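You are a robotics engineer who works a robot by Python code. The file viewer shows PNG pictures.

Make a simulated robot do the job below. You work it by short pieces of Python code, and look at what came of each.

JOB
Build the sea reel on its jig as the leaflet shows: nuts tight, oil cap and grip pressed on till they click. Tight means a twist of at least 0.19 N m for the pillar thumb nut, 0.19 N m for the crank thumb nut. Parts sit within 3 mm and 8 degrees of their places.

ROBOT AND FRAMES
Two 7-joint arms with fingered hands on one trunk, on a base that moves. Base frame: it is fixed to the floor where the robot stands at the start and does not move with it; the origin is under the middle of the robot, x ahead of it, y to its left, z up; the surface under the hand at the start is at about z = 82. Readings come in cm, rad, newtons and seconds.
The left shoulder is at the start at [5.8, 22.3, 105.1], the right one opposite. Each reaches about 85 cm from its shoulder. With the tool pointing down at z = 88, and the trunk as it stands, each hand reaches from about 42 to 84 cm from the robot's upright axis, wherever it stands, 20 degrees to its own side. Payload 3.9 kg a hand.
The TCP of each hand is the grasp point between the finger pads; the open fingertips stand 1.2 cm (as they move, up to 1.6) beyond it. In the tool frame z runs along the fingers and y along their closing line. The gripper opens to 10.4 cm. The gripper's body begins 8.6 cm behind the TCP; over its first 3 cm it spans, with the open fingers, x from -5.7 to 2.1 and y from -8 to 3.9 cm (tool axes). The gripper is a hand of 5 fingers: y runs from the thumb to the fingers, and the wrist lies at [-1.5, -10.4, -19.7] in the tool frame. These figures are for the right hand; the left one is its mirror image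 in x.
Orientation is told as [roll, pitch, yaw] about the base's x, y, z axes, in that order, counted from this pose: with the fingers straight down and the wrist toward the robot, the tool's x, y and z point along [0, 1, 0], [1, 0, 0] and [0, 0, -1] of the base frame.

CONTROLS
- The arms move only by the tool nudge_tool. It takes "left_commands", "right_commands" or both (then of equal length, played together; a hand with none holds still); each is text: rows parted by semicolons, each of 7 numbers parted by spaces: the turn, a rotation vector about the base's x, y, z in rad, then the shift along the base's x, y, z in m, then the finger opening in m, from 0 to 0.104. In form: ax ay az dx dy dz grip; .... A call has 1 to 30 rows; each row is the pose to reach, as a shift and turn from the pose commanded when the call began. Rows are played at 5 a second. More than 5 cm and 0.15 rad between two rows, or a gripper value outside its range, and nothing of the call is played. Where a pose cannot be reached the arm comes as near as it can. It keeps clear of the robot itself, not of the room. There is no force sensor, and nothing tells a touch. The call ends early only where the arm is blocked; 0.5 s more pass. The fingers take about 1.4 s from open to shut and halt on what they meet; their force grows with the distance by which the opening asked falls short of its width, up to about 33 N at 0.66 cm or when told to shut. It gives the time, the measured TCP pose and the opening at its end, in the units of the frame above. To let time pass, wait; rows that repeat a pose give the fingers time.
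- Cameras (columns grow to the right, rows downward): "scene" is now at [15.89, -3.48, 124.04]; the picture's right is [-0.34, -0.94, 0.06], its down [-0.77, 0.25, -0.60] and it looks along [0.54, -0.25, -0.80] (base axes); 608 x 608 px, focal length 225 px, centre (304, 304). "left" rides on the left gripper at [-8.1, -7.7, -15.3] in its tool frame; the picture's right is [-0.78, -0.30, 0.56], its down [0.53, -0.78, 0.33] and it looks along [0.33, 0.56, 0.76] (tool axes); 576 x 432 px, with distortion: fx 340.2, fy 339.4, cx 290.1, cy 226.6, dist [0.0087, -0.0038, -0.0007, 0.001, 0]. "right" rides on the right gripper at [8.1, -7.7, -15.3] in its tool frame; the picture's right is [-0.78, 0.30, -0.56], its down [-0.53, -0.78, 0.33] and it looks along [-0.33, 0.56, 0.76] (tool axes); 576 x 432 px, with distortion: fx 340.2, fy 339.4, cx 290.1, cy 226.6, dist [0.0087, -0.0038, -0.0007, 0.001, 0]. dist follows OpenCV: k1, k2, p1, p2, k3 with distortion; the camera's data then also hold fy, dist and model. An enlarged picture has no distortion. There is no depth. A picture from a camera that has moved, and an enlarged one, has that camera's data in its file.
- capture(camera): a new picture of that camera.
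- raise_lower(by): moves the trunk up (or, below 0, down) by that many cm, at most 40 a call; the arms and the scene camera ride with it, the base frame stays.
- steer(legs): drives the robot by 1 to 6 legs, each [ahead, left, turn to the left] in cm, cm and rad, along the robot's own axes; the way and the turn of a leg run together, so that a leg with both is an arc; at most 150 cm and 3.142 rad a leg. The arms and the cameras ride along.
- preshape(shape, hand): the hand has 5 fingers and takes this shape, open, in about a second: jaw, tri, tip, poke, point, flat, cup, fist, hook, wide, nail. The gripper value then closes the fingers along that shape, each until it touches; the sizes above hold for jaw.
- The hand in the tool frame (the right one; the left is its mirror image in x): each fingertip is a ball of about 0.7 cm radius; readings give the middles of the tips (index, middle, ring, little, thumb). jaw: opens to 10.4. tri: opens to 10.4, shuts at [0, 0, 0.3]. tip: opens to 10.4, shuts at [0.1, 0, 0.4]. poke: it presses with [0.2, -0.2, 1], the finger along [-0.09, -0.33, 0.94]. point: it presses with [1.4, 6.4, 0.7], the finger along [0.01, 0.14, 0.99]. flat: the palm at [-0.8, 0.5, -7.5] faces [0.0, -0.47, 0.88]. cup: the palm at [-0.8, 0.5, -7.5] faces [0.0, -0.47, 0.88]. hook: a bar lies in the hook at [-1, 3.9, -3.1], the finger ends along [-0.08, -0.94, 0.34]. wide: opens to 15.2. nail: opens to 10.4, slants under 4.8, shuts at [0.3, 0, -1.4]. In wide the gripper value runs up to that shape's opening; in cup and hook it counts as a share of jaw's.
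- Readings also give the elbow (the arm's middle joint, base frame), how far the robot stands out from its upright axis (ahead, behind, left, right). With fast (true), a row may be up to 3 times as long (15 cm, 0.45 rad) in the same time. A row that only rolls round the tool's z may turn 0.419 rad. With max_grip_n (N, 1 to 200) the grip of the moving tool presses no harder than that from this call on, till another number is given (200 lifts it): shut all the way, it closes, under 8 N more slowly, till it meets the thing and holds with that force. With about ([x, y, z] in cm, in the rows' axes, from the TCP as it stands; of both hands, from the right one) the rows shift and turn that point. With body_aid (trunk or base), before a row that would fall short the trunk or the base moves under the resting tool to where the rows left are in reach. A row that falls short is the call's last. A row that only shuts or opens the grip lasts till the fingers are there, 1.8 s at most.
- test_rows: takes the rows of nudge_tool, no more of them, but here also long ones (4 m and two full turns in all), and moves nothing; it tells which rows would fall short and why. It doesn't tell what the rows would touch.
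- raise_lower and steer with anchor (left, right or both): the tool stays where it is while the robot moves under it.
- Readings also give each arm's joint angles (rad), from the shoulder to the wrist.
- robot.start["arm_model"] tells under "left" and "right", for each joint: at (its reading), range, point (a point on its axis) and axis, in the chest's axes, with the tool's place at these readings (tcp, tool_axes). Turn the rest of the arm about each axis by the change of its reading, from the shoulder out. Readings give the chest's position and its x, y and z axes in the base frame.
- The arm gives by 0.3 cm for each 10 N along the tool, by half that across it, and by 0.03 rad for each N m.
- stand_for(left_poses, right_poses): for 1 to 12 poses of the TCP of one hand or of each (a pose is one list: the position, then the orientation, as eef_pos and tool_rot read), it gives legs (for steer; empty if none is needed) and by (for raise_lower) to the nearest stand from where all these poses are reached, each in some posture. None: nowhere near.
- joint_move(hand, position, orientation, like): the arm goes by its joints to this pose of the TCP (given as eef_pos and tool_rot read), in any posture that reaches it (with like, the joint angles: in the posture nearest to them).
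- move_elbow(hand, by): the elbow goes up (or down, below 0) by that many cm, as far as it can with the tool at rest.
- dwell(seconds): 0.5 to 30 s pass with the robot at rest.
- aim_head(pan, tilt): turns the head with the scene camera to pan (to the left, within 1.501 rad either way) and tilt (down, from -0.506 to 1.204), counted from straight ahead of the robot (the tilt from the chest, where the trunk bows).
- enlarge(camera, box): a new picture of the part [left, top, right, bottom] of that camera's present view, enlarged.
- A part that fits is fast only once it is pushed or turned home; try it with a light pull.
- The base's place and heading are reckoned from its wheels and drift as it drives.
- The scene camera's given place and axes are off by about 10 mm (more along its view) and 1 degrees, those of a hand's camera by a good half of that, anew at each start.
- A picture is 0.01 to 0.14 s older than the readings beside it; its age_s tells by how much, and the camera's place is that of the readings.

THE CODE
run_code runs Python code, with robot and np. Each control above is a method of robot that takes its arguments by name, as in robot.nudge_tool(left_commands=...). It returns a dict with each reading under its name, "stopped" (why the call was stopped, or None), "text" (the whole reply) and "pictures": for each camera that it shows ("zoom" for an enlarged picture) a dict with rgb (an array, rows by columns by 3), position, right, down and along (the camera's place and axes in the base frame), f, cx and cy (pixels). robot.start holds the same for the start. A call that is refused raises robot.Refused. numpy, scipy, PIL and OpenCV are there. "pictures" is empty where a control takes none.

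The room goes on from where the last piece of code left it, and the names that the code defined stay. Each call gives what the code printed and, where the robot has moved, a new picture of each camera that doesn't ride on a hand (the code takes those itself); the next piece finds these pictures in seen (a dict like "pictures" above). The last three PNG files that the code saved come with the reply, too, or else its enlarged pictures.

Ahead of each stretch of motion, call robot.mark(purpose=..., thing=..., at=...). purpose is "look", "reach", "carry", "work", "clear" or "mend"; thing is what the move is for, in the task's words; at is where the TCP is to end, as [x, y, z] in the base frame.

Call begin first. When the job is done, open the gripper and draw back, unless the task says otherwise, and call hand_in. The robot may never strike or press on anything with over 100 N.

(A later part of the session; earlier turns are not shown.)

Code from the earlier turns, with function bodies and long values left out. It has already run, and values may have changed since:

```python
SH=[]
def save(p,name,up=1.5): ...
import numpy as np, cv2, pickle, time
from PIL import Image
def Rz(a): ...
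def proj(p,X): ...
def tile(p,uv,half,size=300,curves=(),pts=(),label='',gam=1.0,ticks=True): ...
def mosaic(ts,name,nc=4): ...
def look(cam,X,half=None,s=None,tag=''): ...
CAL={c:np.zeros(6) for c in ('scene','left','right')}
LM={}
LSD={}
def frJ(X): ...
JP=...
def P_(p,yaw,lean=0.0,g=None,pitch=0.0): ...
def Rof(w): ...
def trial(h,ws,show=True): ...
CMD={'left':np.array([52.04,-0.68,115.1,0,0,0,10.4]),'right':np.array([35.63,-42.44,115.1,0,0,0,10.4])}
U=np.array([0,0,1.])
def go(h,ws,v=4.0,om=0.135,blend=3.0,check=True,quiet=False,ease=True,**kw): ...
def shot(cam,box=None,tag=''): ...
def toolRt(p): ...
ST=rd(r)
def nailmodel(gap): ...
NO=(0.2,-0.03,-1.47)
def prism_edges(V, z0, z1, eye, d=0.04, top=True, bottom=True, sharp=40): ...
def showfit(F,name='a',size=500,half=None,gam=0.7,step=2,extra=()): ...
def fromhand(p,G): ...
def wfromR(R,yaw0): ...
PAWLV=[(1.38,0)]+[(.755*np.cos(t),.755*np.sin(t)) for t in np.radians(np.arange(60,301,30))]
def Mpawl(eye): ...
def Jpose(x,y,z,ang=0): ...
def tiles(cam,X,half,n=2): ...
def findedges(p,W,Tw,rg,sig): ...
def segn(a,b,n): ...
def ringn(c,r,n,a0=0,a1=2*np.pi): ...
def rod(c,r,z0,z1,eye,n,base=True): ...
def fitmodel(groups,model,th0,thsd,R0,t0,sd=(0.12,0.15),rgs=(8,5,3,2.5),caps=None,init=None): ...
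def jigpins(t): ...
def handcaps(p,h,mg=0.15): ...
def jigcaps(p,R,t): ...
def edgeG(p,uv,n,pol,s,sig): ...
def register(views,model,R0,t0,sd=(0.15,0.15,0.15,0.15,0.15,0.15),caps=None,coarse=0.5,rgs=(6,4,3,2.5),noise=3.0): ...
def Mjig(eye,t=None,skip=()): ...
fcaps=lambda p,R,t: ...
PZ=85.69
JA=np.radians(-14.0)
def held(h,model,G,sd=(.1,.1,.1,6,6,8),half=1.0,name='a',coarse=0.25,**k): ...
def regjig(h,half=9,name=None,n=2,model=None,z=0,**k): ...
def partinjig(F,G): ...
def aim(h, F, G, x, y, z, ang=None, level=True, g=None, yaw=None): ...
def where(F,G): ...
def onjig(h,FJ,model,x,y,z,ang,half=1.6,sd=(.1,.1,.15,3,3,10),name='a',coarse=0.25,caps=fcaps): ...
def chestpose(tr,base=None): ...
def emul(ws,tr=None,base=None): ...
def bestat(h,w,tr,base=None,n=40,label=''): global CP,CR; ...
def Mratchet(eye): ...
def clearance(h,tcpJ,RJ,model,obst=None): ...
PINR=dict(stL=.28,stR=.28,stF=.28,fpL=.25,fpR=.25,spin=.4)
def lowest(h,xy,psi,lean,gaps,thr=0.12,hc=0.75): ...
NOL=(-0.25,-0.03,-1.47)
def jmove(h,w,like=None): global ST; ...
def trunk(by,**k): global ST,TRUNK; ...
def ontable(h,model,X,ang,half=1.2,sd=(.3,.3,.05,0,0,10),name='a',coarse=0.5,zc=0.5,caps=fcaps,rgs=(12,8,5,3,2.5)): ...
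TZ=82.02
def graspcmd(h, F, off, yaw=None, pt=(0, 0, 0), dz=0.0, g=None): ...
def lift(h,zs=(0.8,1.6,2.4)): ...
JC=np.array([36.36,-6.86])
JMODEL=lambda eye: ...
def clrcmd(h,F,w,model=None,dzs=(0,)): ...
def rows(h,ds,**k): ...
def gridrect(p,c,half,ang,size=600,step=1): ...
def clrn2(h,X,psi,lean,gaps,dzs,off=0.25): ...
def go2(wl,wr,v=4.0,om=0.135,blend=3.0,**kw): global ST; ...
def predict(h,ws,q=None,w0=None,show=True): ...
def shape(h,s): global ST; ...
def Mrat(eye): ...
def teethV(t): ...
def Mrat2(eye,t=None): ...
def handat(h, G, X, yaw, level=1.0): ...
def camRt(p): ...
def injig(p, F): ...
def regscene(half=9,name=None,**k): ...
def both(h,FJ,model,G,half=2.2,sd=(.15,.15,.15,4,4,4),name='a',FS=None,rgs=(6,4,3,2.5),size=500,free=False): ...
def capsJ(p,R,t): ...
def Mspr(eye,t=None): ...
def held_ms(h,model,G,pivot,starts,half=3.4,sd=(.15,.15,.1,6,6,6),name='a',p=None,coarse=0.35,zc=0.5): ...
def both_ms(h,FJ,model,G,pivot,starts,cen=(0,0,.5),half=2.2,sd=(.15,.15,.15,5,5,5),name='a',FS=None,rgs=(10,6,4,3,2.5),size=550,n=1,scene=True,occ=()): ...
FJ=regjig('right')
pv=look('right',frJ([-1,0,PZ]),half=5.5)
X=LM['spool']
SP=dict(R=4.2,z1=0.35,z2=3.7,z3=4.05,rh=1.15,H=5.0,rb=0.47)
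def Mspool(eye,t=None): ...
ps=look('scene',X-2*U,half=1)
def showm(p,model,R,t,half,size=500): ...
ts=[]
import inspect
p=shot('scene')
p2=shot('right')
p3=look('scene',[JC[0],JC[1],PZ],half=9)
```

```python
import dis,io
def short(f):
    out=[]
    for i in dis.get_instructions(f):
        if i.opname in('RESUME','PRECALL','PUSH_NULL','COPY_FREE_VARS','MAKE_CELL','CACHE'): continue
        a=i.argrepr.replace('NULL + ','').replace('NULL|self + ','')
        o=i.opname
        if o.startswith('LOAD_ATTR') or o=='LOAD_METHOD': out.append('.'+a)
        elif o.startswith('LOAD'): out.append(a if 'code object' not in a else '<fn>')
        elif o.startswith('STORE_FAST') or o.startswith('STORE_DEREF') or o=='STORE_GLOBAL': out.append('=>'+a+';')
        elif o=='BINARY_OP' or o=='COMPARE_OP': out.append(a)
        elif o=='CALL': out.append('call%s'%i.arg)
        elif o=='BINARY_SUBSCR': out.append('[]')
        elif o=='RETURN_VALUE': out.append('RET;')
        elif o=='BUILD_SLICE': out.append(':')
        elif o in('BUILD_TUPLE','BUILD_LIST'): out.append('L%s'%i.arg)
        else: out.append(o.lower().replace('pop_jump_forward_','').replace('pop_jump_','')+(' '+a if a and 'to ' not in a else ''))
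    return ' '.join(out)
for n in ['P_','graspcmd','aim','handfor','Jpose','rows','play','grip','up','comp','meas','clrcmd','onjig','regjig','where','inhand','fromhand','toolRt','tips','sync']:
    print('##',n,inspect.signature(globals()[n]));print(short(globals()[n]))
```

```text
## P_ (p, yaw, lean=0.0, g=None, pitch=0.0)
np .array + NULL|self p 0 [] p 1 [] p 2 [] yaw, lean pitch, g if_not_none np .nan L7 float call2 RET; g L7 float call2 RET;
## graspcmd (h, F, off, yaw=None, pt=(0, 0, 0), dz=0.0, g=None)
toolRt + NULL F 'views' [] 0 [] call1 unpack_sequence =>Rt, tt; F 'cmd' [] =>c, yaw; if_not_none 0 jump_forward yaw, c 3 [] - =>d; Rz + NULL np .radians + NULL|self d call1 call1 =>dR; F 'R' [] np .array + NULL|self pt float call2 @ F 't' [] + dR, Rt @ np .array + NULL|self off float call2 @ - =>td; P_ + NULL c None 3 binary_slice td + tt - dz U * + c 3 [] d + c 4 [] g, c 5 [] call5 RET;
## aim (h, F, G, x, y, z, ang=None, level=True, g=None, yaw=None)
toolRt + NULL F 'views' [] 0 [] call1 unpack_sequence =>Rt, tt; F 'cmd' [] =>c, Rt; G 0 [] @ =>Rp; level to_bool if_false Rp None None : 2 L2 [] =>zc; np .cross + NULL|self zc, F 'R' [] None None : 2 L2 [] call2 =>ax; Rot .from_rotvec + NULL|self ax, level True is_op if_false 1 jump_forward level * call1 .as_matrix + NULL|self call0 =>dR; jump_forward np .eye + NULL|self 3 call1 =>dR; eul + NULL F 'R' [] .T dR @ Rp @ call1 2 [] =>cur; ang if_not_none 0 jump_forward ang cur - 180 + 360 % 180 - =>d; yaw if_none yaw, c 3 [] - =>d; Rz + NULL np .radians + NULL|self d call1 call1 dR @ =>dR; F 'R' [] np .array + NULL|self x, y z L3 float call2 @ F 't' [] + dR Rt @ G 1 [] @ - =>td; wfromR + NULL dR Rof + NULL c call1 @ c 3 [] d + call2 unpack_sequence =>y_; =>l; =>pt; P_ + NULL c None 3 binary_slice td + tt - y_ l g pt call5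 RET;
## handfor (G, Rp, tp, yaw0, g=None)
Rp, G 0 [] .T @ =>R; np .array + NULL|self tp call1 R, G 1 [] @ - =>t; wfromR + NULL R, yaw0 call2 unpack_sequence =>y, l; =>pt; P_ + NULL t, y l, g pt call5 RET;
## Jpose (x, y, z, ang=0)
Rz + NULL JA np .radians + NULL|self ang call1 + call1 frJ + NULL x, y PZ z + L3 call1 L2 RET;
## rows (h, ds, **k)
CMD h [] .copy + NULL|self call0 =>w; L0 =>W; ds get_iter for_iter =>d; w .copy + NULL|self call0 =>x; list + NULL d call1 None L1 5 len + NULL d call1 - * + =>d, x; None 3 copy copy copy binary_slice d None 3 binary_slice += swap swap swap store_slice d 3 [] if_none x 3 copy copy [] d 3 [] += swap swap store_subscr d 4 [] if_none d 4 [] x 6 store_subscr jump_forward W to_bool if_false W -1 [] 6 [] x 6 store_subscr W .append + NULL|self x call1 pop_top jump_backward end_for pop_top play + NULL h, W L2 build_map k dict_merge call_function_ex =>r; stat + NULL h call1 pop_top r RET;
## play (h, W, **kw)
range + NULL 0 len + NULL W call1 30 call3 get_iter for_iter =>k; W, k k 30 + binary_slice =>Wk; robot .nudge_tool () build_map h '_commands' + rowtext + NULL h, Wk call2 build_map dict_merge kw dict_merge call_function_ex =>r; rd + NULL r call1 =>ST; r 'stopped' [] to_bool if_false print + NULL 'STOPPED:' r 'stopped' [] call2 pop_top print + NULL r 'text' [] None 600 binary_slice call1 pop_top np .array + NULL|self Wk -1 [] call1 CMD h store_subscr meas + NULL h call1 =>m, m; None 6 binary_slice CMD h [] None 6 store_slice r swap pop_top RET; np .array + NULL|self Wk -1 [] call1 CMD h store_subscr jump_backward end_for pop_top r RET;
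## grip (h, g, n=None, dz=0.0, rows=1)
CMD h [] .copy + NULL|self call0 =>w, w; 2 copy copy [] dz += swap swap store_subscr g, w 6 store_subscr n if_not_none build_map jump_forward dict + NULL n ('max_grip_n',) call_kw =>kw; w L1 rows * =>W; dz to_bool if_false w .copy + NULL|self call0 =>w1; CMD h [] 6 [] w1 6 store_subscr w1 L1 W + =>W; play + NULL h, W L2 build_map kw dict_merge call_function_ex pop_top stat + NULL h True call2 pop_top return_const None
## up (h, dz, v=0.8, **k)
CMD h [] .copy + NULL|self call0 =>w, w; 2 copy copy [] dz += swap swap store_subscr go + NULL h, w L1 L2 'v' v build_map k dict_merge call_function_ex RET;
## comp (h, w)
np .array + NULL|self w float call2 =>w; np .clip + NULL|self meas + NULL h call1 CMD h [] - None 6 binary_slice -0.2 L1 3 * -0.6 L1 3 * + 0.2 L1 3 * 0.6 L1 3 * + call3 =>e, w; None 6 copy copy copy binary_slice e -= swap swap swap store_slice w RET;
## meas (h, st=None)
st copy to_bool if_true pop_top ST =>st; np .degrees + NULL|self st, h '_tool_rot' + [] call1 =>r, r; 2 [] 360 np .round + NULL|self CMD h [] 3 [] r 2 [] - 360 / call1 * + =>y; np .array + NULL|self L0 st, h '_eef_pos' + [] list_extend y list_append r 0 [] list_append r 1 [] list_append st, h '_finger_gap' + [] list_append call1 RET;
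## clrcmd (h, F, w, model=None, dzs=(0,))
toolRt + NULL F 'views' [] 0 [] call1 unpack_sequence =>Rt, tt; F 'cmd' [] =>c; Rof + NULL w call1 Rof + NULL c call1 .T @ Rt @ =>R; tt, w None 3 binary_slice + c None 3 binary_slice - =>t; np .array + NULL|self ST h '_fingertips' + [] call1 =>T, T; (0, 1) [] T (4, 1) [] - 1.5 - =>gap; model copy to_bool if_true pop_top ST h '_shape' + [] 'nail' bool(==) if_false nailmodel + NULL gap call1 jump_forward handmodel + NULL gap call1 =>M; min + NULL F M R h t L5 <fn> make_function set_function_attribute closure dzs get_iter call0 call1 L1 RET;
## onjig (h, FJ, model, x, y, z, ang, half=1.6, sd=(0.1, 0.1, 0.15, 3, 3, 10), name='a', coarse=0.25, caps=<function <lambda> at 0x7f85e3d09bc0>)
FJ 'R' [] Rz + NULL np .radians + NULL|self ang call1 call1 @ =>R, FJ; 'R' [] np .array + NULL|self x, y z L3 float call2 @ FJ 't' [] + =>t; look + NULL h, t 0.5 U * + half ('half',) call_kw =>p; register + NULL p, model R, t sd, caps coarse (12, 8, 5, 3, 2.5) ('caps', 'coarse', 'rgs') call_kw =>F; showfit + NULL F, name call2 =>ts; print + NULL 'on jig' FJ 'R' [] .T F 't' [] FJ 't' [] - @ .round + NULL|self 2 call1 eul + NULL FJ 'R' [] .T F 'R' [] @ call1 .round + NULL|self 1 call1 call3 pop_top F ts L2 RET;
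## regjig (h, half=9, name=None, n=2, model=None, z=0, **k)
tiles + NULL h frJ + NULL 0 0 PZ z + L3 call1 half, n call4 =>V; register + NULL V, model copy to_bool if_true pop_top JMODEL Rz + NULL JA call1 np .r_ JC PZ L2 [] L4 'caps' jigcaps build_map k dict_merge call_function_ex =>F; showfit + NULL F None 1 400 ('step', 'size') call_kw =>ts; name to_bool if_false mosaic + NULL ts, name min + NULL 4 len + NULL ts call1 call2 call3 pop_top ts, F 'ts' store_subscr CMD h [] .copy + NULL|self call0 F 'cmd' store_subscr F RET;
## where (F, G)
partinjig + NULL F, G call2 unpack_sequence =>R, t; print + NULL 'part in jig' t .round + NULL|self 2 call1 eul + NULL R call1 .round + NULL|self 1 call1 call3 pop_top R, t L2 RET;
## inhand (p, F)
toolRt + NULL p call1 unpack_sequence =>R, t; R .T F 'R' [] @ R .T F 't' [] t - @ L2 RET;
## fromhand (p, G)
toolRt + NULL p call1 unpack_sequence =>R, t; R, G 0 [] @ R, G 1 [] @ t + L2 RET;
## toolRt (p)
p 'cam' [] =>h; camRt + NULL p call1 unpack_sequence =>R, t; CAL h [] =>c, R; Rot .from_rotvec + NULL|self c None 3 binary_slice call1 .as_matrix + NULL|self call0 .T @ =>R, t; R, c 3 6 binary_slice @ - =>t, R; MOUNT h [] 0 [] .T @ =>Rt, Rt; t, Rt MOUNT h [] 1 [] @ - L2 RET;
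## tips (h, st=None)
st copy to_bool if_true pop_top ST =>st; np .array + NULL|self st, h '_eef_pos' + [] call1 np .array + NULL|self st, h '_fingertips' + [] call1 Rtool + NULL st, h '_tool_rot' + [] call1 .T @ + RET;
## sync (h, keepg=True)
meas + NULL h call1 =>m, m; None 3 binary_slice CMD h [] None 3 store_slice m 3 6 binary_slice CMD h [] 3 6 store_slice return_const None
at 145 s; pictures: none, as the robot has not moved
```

```python
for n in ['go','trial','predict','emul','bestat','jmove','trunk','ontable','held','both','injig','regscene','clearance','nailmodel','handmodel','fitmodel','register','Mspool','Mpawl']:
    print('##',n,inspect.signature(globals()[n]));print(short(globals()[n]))
eye=np.array([0,0,30.])
for M in (Mpawl,Mrat2,Mspr):
    try:
        P=M(eye); P=P[0] if isinstance(P,tuple) else P
        P=np.asarray(P); print(M.__name__,P.shape,np.unique(np.round(P.reshape(-1,3)[:,2],2))[[0,-1]], np.unique(np.round(P.reshape(-1,3)[:,2],2),return_counts=True))
    except Exception as e: print(M,e)
```

```text
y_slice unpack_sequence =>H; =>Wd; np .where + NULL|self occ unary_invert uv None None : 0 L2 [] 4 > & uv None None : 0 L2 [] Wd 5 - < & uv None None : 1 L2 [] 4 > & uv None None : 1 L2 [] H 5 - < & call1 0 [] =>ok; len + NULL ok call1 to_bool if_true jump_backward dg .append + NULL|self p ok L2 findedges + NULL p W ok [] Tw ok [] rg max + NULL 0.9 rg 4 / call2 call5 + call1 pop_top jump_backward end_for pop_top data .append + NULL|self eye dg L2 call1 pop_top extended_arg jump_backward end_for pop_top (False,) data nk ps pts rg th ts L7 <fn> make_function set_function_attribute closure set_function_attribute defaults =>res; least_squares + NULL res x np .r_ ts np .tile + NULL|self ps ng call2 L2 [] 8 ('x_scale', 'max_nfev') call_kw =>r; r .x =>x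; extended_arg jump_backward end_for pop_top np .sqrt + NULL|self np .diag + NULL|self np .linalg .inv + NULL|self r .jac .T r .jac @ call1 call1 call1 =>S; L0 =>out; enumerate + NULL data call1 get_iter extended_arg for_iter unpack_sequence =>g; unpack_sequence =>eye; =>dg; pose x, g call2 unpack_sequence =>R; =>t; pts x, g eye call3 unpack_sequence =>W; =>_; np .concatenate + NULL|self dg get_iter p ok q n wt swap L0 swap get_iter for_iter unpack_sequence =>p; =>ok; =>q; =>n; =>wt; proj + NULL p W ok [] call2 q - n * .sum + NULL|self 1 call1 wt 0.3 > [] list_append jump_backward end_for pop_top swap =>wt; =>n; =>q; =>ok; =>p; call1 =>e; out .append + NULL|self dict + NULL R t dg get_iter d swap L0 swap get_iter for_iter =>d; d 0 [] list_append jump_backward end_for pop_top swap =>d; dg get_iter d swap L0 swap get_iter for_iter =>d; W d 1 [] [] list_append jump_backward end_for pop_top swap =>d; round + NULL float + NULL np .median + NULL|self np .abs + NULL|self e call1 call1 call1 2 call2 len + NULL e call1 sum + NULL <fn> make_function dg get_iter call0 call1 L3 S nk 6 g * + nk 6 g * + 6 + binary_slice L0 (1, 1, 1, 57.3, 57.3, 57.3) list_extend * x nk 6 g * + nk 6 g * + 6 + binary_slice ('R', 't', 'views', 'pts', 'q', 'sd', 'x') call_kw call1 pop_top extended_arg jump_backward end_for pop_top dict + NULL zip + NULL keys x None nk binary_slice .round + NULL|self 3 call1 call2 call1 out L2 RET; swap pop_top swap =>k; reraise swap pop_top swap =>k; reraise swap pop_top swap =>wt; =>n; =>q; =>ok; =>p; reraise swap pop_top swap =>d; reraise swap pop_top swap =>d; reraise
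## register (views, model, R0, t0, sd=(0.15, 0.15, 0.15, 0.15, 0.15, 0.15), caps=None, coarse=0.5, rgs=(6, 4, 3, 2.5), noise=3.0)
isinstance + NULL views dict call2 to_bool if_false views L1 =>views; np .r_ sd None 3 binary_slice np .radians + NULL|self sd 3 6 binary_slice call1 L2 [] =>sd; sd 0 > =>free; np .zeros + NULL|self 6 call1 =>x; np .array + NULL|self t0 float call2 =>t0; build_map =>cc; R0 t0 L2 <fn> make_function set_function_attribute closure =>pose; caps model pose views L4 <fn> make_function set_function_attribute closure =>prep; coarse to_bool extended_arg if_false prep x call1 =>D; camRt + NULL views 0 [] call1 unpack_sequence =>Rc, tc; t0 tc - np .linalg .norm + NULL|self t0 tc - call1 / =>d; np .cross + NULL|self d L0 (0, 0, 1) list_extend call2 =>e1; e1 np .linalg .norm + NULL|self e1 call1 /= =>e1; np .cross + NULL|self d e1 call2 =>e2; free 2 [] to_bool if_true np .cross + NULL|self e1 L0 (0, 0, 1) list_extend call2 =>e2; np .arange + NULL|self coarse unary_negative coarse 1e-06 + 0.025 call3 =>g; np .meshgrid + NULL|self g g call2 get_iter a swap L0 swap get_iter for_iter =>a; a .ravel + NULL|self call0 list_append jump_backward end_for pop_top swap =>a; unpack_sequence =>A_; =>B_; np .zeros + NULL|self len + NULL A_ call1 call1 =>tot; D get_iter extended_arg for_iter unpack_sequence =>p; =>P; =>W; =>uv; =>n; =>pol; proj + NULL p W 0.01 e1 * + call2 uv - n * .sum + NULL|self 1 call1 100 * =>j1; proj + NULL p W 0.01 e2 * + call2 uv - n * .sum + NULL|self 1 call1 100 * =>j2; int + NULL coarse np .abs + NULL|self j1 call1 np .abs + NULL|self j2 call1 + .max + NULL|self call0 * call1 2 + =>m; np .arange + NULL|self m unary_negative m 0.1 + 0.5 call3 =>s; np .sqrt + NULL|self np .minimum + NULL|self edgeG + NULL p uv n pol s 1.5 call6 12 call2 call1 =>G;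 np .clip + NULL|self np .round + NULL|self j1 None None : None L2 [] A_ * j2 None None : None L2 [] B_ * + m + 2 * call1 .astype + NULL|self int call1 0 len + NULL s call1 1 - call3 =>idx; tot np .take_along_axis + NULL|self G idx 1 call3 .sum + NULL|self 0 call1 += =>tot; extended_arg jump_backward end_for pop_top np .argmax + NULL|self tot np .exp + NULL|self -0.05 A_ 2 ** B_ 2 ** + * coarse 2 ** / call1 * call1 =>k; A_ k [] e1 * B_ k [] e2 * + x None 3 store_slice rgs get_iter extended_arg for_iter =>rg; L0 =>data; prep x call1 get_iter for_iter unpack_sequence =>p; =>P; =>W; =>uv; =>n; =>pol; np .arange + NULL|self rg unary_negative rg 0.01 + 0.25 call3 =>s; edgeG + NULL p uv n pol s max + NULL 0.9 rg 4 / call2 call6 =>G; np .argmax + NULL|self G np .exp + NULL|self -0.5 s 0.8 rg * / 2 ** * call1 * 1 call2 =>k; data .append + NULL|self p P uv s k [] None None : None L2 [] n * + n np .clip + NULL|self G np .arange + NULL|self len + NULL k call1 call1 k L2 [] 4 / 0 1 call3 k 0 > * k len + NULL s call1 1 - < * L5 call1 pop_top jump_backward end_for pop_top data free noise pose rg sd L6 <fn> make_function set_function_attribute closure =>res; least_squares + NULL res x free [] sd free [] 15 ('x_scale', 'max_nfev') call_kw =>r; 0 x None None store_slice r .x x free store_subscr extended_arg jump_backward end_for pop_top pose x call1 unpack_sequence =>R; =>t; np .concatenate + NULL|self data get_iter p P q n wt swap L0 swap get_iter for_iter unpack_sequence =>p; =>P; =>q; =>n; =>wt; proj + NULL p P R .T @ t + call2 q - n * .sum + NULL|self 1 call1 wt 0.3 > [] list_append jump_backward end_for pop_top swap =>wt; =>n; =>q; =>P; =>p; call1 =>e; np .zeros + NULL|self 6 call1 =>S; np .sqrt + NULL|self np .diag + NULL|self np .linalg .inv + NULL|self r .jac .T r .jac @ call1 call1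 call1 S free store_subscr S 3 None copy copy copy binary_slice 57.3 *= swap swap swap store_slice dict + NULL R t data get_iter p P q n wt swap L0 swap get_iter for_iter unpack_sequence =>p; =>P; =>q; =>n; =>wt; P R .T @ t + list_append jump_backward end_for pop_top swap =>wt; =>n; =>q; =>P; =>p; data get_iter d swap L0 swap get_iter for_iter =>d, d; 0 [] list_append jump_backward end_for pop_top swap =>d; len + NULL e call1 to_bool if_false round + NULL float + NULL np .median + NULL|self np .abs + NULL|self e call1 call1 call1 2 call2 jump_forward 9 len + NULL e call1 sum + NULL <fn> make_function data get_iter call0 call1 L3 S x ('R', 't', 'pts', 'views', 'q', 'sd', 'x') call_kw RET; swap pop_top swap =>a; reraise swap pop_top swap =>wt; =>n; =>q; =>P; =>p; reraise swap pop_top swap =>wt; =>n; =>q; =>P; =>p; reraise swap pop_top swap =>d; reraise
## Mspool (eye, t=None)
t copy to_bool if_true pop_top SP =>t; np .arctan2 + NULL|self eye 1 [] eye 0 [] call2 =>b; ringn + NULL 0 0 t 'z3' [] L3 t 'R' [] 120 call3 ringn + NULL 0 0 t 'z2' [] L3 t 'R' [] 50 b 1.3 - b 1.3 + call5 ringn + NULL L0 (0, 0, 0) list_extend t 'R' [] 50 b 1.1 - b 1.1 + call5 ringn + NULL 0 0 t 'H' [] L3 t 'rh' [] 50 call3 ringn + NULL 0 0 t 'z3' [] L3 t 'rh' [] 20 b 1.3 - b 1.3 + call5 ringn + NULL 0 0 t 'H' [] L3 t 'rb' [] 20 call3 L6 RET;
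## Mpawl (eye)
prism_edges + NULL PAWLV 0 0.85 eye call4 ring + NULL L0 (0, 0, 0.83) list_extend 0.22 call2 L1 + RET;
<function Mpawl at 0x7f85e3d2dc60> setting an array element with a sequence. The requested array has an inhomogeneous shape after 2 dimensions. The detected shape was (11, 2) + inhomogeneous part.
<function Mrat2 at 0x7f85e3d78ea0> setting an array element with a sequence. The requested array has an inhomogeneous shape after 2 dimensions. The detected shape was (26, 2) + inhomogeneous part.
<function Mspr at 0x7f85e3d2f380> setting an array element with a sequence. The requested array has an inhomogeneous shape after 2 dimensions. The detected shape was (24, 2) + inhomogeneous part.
at 145 s; pictures: none, as the robot has not moved
```

```python
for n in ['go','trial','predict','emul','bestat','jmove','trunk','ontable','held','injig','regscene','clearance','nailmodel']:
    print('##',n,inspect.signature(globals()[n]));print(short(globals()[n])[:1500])
eye=np.array([0,0,30.])
for M in (Mrat2,Mspr):
    P=np.concatenate([np.asarray(e[0]).reshape(-1,3) for e in M(eye)]); print(M.__name__, np.unique(np.round(P[:,2],2)), P.min(0).round(2),P.max(0).round(2))
print(short(fitmodel)[:1800])
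```

```text
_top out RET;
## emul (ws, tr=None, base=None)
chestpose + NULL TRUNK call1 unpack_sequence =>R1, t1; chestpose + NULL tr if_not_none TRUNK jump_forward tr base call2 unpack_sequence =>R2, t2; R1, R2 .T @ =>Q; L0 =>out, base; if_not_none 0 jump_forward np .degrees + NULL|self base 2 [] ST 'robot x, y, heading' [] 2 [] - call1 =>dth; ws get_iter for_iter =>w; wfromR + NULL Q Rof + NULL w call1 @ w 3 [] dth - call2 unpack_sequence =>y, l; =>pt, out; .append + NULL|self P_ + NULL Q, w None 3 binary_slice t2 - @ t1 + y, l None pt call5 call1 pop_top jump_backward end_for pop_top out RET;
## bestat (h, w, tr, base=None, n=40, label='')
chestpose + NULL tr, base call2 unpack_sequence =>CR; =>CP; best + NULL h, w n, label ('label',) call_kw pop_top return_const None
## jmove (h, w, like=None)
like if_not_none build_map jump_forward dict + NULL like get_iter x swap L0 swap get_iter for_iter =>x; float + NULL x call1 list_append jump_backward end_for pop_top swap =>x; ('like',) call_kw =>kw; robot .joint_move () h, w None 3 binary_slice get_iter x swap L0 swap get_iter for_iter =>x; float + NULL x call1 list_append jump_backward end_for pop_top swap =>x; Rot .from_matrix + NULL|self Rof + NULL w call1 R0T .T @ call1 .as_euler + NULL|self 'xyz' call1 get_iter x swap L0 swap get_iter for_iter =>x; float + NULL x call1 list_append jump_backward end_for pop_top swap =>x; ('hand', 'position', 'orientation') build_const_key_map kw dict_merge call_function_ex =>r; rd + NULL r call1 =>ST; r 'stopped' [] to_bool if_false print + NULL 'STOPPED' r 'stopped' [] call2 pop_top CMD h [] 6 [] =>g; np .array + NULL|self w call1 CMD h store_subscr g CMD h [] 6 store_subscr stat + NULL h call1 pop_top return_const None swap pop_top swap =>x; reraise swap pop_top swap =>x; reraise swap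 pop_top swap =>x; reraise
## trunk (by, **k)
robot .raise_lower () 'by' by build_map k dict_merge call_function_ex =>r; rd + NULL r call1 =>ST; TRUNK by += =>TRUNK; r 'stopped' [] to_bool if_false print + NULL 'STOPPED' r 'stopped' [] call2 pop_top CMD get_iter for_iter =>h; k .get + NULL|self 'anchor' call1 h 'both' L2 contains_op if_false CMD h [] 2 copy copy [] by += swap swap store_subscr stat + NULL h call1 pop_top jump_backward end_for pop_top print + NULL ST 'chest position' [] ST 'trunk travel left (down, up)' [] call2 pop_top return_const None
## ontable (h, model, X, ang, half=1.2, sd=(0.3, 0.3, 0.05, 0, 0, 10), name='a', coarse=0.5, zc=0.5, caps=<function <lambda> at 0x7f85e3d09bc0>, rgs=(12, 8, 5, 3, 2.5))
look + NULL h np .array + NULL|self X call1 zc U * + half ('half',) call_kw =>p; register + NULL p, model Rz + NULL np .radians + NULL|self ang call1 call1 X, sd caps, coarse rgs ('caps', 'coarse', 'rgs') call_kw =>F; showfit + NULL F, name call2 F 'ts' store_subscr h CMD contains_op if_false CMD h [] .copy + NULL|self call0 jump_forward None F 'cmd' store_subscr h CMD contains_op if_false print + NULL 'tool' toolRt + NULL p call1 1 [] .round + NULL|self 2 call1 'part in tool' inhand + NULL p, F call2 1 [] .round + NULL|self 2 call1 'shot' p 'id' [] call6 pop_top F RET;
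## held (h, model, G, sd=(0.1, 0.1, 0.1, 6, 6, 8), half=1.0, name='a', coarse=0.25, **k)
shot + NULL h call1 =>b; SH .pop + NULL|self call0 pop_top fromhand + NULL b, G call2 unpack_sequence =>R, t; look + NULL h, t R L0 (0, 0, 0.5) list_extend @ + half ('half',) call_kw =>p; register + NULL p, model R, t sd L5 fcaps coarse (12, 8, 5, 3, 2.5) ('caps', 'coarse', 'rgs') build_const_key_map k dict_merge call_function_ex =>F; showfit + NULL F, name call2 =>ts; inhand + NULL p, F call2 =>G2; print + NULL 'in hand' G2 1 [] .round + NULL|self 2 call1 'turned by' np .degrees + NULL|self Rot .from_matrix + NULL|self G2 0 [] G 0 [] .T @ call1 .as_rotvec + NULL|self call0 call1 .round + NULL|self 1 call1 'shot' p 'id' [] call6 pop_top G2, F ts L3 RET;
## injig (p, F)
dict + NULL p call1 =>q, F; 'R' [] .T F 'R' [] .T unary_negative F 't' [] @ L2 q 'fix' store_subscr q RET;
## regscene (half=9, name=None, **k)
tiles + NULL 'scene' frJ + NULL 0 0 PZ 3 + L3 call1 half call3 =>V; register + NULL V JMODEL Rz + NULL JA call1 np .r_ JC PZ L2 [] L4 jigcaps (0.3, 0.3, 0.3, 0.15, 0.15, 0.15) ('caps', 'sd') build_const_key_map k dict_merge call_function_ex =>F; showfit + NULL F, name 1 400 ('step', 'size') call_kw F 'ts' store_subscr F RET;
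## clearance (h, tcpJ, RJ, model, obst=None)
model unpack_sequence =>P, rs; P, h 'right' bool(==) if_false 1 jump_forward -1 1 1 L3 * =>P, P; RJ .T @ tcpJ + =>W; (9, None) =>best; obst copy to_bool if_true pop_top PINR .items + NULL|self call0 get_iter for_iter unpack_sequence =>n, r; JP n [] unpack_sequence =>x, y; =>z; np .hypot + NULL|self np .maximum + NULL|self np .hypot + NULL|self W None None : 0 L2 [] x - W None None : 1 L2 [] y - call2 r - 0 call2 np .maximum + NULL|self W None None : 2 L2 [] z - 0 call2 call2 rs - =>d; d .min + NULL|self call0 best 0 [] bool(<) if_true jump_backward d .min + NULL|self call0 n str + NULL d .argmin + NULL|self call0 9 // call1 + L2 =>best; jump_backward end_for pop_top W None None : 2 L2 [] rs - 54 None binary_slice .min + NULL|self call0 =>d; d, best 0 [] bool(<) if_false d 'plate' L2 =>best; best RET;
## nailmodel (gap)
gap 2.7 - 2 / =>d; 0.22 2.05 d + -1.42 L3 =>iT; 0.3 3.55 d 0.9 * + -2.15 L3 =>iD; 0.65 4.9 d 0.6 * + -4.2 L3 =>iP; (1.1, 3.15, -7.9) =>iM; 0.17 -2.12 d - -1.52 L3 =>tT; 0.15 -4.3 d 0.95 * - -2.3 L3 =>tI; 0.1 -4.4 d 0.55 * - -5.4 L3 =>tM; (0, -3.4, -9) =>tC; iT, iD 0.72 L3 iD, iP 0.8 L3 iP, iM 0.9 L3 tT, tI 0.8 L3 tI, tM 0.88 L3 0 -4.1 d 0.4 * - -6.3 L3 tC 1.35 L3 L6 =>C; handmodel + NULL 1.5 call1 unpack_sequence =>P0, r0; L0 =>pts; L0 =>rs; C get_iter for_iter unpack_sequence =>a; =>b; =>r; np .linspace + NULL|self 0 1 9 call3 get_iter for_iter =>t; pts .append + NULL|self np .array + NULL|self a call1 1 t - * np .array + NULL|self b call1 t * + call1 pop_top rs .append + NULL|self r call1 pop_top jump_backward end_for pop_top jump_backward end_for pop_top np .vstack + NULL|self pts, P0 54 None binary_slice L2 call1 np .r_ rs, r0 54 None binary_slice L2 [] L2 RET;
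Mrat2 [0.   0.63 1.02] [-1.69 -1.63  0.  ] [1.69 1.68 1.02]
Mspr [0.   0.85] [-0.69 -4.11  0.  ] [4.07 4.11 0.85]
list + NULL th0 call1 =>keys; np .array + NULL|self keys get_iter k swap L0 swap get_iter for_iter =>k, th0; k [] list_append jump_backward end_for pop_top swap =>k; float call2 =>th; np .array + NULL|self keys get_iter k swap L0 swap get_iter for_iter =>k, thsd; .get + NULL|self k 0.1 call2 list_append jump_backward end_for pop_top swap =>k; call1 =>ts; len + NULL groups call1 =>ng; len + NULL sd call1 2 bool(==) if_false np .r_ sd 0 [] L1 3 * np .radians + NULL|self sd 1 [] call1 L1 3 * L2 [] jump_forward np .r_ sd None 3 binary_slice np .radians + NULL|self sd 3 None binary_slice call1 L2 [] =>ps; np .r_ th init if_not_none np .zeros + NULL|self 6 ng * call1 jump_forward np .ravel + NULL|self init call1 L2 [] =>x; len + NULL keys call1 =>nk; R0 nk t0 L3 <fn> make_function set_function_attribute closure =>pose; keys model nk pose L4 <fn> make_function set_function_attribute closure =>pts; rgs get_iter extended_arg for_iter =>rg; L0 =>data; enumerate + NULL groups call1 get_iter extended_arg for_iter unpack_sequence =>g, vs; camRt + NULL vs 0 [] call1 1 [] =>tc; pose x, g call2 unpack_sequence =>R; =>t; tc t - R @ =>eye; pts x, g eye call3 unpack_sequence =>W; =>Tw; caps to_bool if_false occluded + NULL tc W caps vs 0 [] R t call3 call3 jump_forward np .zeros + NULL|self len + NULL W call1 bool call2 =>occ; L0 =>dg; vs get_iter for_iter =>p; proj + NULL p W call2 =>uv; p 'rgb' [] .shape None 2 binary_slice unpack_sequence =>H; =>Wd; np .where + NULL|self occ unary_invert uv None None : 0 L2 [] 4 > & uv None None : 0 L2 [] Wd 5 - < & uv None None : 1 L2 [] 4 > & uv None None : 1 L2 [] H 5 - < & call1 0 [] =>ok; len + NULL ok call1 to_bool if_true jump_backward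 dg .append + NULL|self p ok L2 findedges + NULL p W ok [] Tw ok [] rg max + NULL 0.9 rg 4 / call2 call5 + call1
at 145 s; pictures: none, as the robot has not moved
```

```python
FJ=regjig('right',name='b'); print(FJ['t'].round(2),FJ['q'])
F,ts=onjig('right',FJ,Mpawl,0,3.113,0,-42,name='a',coarse=0.12,sd=(0.06,0.06,0.03,1,1,8))
p=look('right',FJ['R']@np.array([0,1.5,0.6])+FJ['t'],half=4.5)
q=injig(p,FJ)
im=gridrect(q,[0,1.5,0.85],4.0,0,size=800,step=1)
print(type(im))
(im if hasattr(im,'save') else Image.fromarray(im)).save('c.png')
print(ST['right_joint angles'],ST['right_fingertips'],ST["right joints allow a turn about the tool's z of"])
print([ (j['range']) for j in robot.start['arm_model']['right']['joints']] if 'joints' in robot.start['arm_model']['right'] else robot.start['arm_model']['right'])
```

```text
t [36.51 -6.9  85.84] rpy [ -0.    0.  -13.8] q (0.48, 608, 646) sd [0.   0.   0.01 0.05 0.07 0.04]
[36.51 -6.9  85.84] (0.48, 608, 646)
t [37.26 -3.77 85.84] rpy [ -0.4  -0.3 -57.3] q (0.36, 290, 294) sd [0.01 0.01 0.03 0.55 0.45 0.31]
on jig [-0.02  3.22  0.01] [ -0.4  -0.3 -43.4]
<class 'numpy.ndarray'>
[1.719, 0.314, -1.4, 1.665, 2.325, -1.866, -1.368] [[0.16, 1.81, -1.41], [-0.9, -0.42, -4.73], [-2.52, -0.65, -5.45], [-3.62, -0.74, -6.19], [0.15, -1.92, -1.49]] [4.712, -1.571]
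{'at': [0.60929, 1.94604, 0.30823, 1.8319, 1.94726, -1.55893, 0.3543], 'range': [[-1.15192, 2.96706], [-0.40143, 2.56563], [-2.56563, 2.56563], [0.03491, 2.51327], [-2.86234, 2.86234], [-2.00713, 2.00713], [-3.00197, 3.00197]], 'point': [[3.88, -15.15, 0.08], [3.88, -22.1, 0.09], [1.81, -31.24, 3.06], [-1.77, -52.33, 11.55], [4.45, -50.7, 19.04], [17.87, -43.53, 32.87], [21.87, -43.54, 29.1]], 'axis': [[-0.0003, -1.0, 0.0019], [-0.8195, -0.0008, -0.573], [-0.2104, -0.9297, 0.3022], [-0.7565, 0.3506, 0.5521], [0.6526, 0.3486, 0.6728], [0.2377, -0.9372, 0.2551], [0.7271, -0.0024, -0.6865]], 'slides': [False, False, False, False, False, False, False], 'tcp': [31.48, -42.09, 15.18], 'tool_axes': [[0.0005, 1.0, -0.003], [0.9859, 0.0, 0.1676], [0.1676, -0.003, -0.9859]], 'ax': array([[-0.   , -1.   ,  0.002],
       [-0.82 , -0.001, -0.573],
       [-0.21 , -0.93 ,  0.302],
       [-0.756,  0.351,  0.552],
       [ 0.653,  0.349,  0.673],
       [ 0.238, -0.937,  0.255],
       [ 0.727, -0.002, -0.687]]), 'pt': array([[  3.88, -15.15,   0.08],
       [  3.88, -22.1 ,   0.09],
       [  1.81, -31.24,   3.06],
       [ -1.77, -52.33,  11.55],
       [  4.45, -50.7 ,  19.04],
       [ 17.87, -43.53,  32.87],
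       [ 21.87, -43.54,  29.1 ]]), 'rg': array([[-1.152,  2.967],
       [-0.401,  2.566],
       [-2.566,  2.566],
       [ 0.035,  2.513],
       [-2.862,  2.862],
       [-2.007,  2.007],
       [-3.002,  3.002]])}
at 145 s; pictures: b.png, a.png, c.png
```

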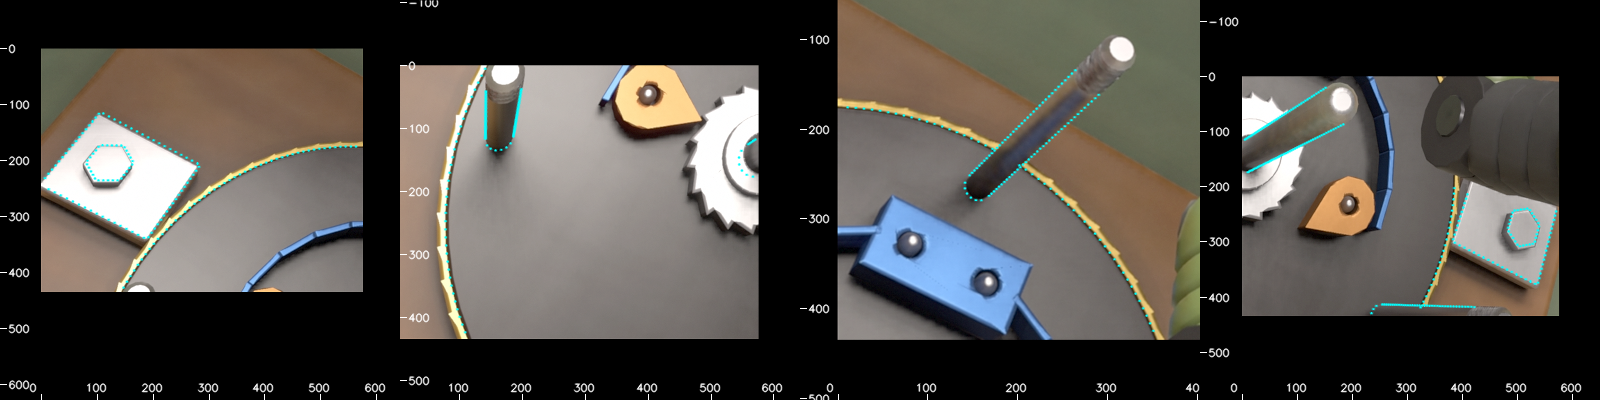

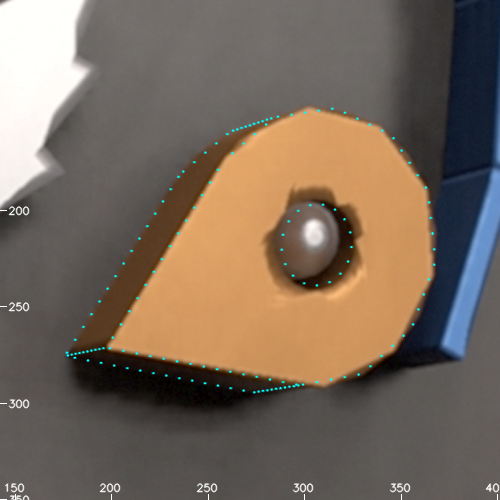

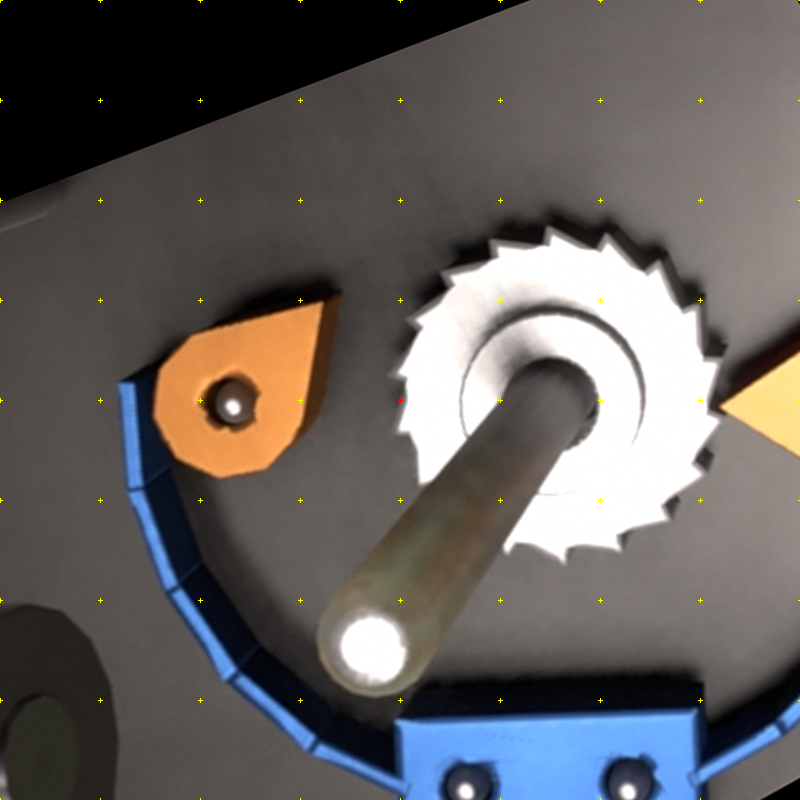

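```python
def sd_cyl(W,c,r,z0,z1):
    dr=np.hypot(W[:,0]-c[0],W[:,1]-c[1])-r; dz=np.maximum(z0-W[:,2],W[:,2]-z1)
    return np.hypot(np.maximum(dr,0),np.maximum(dz,0))+np.minimum(np.maximum(dr,dz),0)
def sd_box(W,lo,hi):
    d=np.maximum(np.array(lo)-W,W-np.array(hi)); return np.linalg.norm(np.maximum(d,0),axis=1)+np.minimum(d.max(1),0)
def sd_arc(W):
    r=np.hypot(W[:,0],W[:,1]); dr=np.abs(r-4.15)-0.08; dz=np.maximum(W[:,2]-0.85,0); dx=np.maximum(W[:,0]-0.25,0)
    return np.sqrt(np.maximum(dr,0)**2+dz**2+dx**2)
OB={n:(lambda W,n=n:sd_cyl(W,JP[n],PINR[n],0,JP[n][2])) for n in PINR}
LOW={'arc':sd_arc,'block':lambda W:sd_box(W,(-4.5,-1.55,0),(-3.15,1.55,0.85)),'rat':lambda W:sd_cyl(W,(0,0),1.68,0,0.63),'hub':lambda W:sd_cyl(W,(0,0),0.92,0,1.02),'plate':lambda W:W[:,2]}
def clr(h,tcpJ,RJ,model,obs):
    P,rs=model; P=P*[1 if h=='right' else -1,1,1]; W=P@RJ.T+tcpJ
    out=[]
    for n,f in obs.items():
        d=f(W)-rs; out.append((round(float(d.min()),2),n+':'+str(d.argmin()//9)))
    return sorted(out)
M=nailmodel(2.2); TH=np.array([0.15,-1.92,-1.49])
res=[]
for psi in range(170,206,3):
  for lean in range(-2,14,2):
    for pitch in (-16,-12,-8,-4,0,4,8,12,16):
        R=Rof(P_([0,0,0],psi,lean,None,pitch))
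        c=[]
        for T in ([1.75,3.05,1.0],[1.22,2.5,1.0],[1.75,3.05,4.0],[1.75,3.05,7.0]):
            c+=clr('right',np.array(T)-R@TH,R,M,{**OB,**{k:LOW[k] for k in('arc','block','hub')}})[:2]
        c.sort(); res.append((c[0][0],psi,lean,pitch,c[:3]))
res.sort(key=lambda x:-x[0])
for r in res[:14]: print(r)
print([r for r in res if r[1]==185 and r[3]==0])
```

```text
(0.51, 197, 10, -16, [(0.51, 'stL:11'), (0.57, 'stL:5'), (0.59, 'stL:11')])
(0.48, 194, 12, -16, [(0.48, 'stL:8'), (0.48, 'stL:8'), (0.59, 'stL:5')])
(0.48, 200, 8, -16, [(0.48, 'spin:15'), (0.53, 'stL:11'), (0.57, 'stL:5')])
(0.47, 191, 10, -12, [(0.47, 'block:0'), (0.47, 'stL:11'), (0.54, 'stL:11')])
(0.45, 188, 12, -12, [(0.45, 'stL:11'), (0.49, 'block:0'), (0.49, 'stL:11')])
(0.43, 197, 12, -16, [(0.43, 'stL:5'), (0.57, 'stL:8'), (0.57, 'stL:8')])
(0.42, 194, 8, -12, [(0.42, 'stF:2'), (0.49, 'block:0'), (0.49, 'stL:11')])
(0.41, 200, 10, -16, [(0.41, 'stL:5'), (0.63, 'stL:11'), (0.64, 'stF:2')])
(0.41, 203, 8, -16, [(0.41, 'spin:15'), (0.41, 'stL:5'), (0.65, 'stL:11')])
(0.4, 197, 8, -16, [(0.4, 'stL:11'), (0.53, 'stL:11'), (0.55, 'spin:15')])
(0.39, 194, 10, -16, [(0.39, 'stL:11'), (0.47, 'stL:11'), (0.72, 'block:0')])
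(0.39, 194, 10, -12, [(0.39, 'stL:5'), (0.46, 'stF:2'), (0.59, 'stL:11')])
(0.38, 191, 12, -16, [(0.38, 'stL:11'), (0.38, 'stL:8'), (0.65, 'stL:11')])
(0.38, 191, 12, -12, [(0.38, 'stL:5'), (0.47, 'block:0'), (0.56, 'stL:11')])
[(-0.2, 185, 0, 0, [(-0.2, 'arc:0'), (-0.15, 'arc:0'), (-0.12, 'block:0')]), (-0.2, 185, 2, 0, [(-0.2, 'arc:0'), (-0.15, 'arc:0'), (-0.11, 'block:0')]), (-0.2, 185, 4, 0, [(-0.2, 'arc:0'), (-0.16, 'arc:0'), (-0.1, 'block:0')]), (-0.2, 185, 6, 0, [(-0.2, 'arc:0'), (-0.16, 'arc:0'), (-0.1, 'block:0')]), (-0.2, 185, 8, 0, [(-0.2, 'arc:0'), (-0.16, 'arc:0'), (-0.09, 'block:0')]), (-0.2, 185, 10, 0, [(-0.2, 'arc:0'), (-0.16, 'arc:0'), (-0.08, 'block:0')]), (-0.21, 185, 12, 0, [(-0.21, 'arc:0'), (-0.17, 'arc:0'), (-0.13, 'stL:5')]), (-0.31, 185, -2, 0, [(-0.31, 'spin:15'), (-0.2, 'arc:0'), (-0.15, 'arc:0')])]
at 145 s; pictures: none, as the robot has not moved
```

```python
def viaJ(F,off,Xj,yaw,lean,pitch,g=None):
    """command that puts tool point off at jig point Xj (F: hand-camera fit with cmd)"""
    Rt,tt=toolRt(F['views'][0]); c=F['cmd']
    w=P_([0,0,0],yaw,lean,g,pitch)
    R=Rof(w)@Rof(c).T@Rt
    td=F['R']@np.array(Xj,float)+F['t']-R@np.array(off,float)
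    w[:3]=c[:3]+td-tt
    return w
for psi,lean,pitch in ((191,10,-12),(188,12,-12),(185,12,-12),(185,10,-8)):
    R=Rof(P_([0,0,0],psi,lean,None,pitch)); c=[]
    for T in ([1.75,3.05,1.0],[1.22,2.5,1.0],[1.75,3.05,4.0],[1.75,3.05,7.0]):
        c+=clr('right',np.array(T)-R@TH,R,M,{**OB,**{k:LOW[k] for k in('arc','block','hub')}})[:2]
    print(psi,lean,pitch,sorted(c)[:4])
    Rw=Rz(np.radians(psi))@Rz(JA)
    Rj=Rof(P_([0,0,0],psi,lean,None,pitch))
    y,l,pt=wfromR(Rz(JA)@Rj,psi-14)
    ws=[viaJ(FJ,TH,[1.75,3.05,z],y,l,pt) for z in (7,2.6,1.0)]+[viaJ(FJ,TH,[1.22,2.5,1.0],y,l,pt)]
    print(np.round(ws,2)); trial('right',ws); predict('right',ws)
print(CMD['right'])
```

```text
191 10 -12 [(0.47, 'block:0'), (0.47, 'stL:11'), (0.54, 'stL:11'), (0.55, 'stL:5')]
[[ 36.66  -4.3   91.61 177.    10.   -12.      nan]
 [ 36.66  -4.3   87.21 177.    10.   -12.      nan]
 [ 36.66  -4.31  85.61 177.    10.   -12.      nan]
 [ 36.01  -4.71  85.61 177.    10.   -12.      nan]]
every row is in reach 
right ok True lowest elbow [ 37. -28. 104.] end q [ 1.57  0.23 -1.58  1.4   2.24 -1.93 -1.75] end elbow [ 37. -28. 104.]
188 12 -12 [(0.45, 'stL:11'), (0.49, 'block:0'), (0.49, 'stL:11'), (0.54, 'stL:5')]
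[[ 36.66  -4.24  91.61 174.    12.   -12.      nan]
 [ 36.66  -4.24  87.21 174.    12.   -12.      nan]
 [ 36.66  -4.24  85.61 174.    12.   -12.      nan]
 [ 36.01  -4.65  85.61 174.    12.   -12.      nan]]
every row is in reach 
right ok True lowest elbow [ 37. -27. 104.] end q [ 1.56  0.23 -1.57  1.39  2.24 -1.93 -1.7 ] end elbow [ 37. -27. 104.]
185 12 -12 [(0.34, 'stL:11'), (0.39, 'stL:11'), (0.48, 'arc:0'), (0.51, 'arc:0')]
[[ 36.67  -4.13  91.61 171.    12.   -12.      nan]
 [ 36.66  -4.13  87.21 171.    12.   -12.      nan]
 [ 36.66  -4.13  85.61 171.    12.   -12.      nan]
 [ 36.02  -4.53  85.61 171.    12.   -12.      nan]]
every row is in reach 
right ok True lowest elbow [ 37. -28. 103.] end q [ 1.52  0.24 -1.51  1.39  2.21 -1.93 -1.64] end elbow [ 37. -28. 103.]
185 10 -8 [(0.29, 'arc:0'), (0.3, 'arc:0'), (0.33, 'block:0'), (0.44, 'stL:11')]
[[ 36.75  -4.09  91.46 171.    10.    -8.      nan]
 [ 36.75  -4.09  87.06 171.    10.    -8.      nan]
 [ 36.75  -4.09  85.46 171.    10.    -8.      nan]
 [ 36.1   -4.5   85.46 171.    10.    -8.      nan]]
every row is in reach 
right ok True lowest elbow [ 36. -29. 103.] end q [ 1.53  0.27 -1.5   1.46  2.17 -1.88 -1.63] end elbow [ 36. -29. 103.]
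[ 32.945  -4.62   95.657 169.351  10.319  -2.189   2.2  ]
at 145 s; pictures: scene
```

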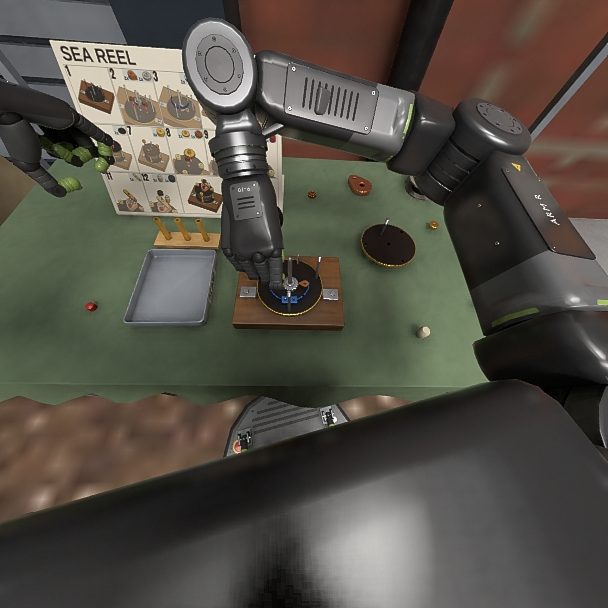

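```python
y,l,pt=176,10.5,-12
w1=viaJ(FJ,TH,[1.6,3.05,9.8],y,l,pt); w2=viaJ(FJ,TH,[1.75,3.05,2.4],y,l,pt)
def pathclr(h,F,ws,model,obs,n=12):
    Rt,tt=toolRt(F['views'][0]); c=F['cmd']; out=[]
    a=CMD[h]
    for b in ws:
        best=(9,)
        for s in np.linspace(0,1,n):
            w=a*(1-s)+np.nan_to_num(b)*s
            R=F['R'].T@Rof(w)@Rof(c).T@Rt; t=F['R'].T@(tt+w[:3]-c[:3]-F['t'])
            r=clr(h,t,R,model,obs)[0]
            if r[0]<best[0]: best=(*r,round(s,2))
        out.append(best); a=np.nan_to_num(b)
    return out
pc=pathclr('right',FJ,[w1,w2],M,OB); print(pc)
if min(x[0] for x in pc)>0.3:
    robot.mark(purpose='mend',thing='left pawl',at=[float(x) for x in w2[:3]])
    go('right',[w1,w2],v=2.0,blend=1.0)
    FJ=regjig('right',name='b')
    F,ts=onjig('right',FJ,Mpawl,0,3.2,0,-43,name='a',coarse=0.12,sd=(0.06,0.06,0.03,1,1,8))
    Rt,tt=toolRt(FJ['views'][0]); T=np.array(ST['right_fingertips'])
    print('tips in jig',((T@Rt.T+tt-FJ['t'])@FJ['R'])[[0,4]].round(2))
    save(shot('right'),'c',1.6)
```

```text
[(1.76, 'spin:3', np.float64(0.55)), (0.45, 'stL:11', np.float64(1.0))]
right t 146.9 at [ 36.54  -4.2   87.3  176.24  10.37 -12.26   2.23] err [-0.12  0.08  0.29  0.24 -0.13 -0.26] q [ 1.62  0.21 -1.6   1.36  2.29 -1.93 -1.75] elbow [ 37. -27. 106.]
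   tips [[0.16, 1.81, -1.41], [-0.9, -0.42, -4.73], [-2.52, -0.65, -5.45], [-3.62, -0.74, -6.19], [0.15, -1.92, -1.49]] chest [0.77, 0.12, 109.06]
t [36.36 -6.86 85.69] rpy [  0.   0. -14.] q (0.75, 657, 706) sd [0.01 0.   0.02 0.07 0.12 0.06]
t [37.05 -3.67 85.71] rpy [  0.1  -0.2 -57.1] q (0.24, 147, 149) sd [0.02 0.01 0.03 0.45 0.58 0.33]
on jig [-0.1   3.26  0.02] [  0.1  -0.2 -43.1]
tips in jig [[-1.86  2.47  3.31]
 [ 1.74  3.14  2.6 ]]
at 147 s; pictures: scene, b.png, a.png, c.png
```

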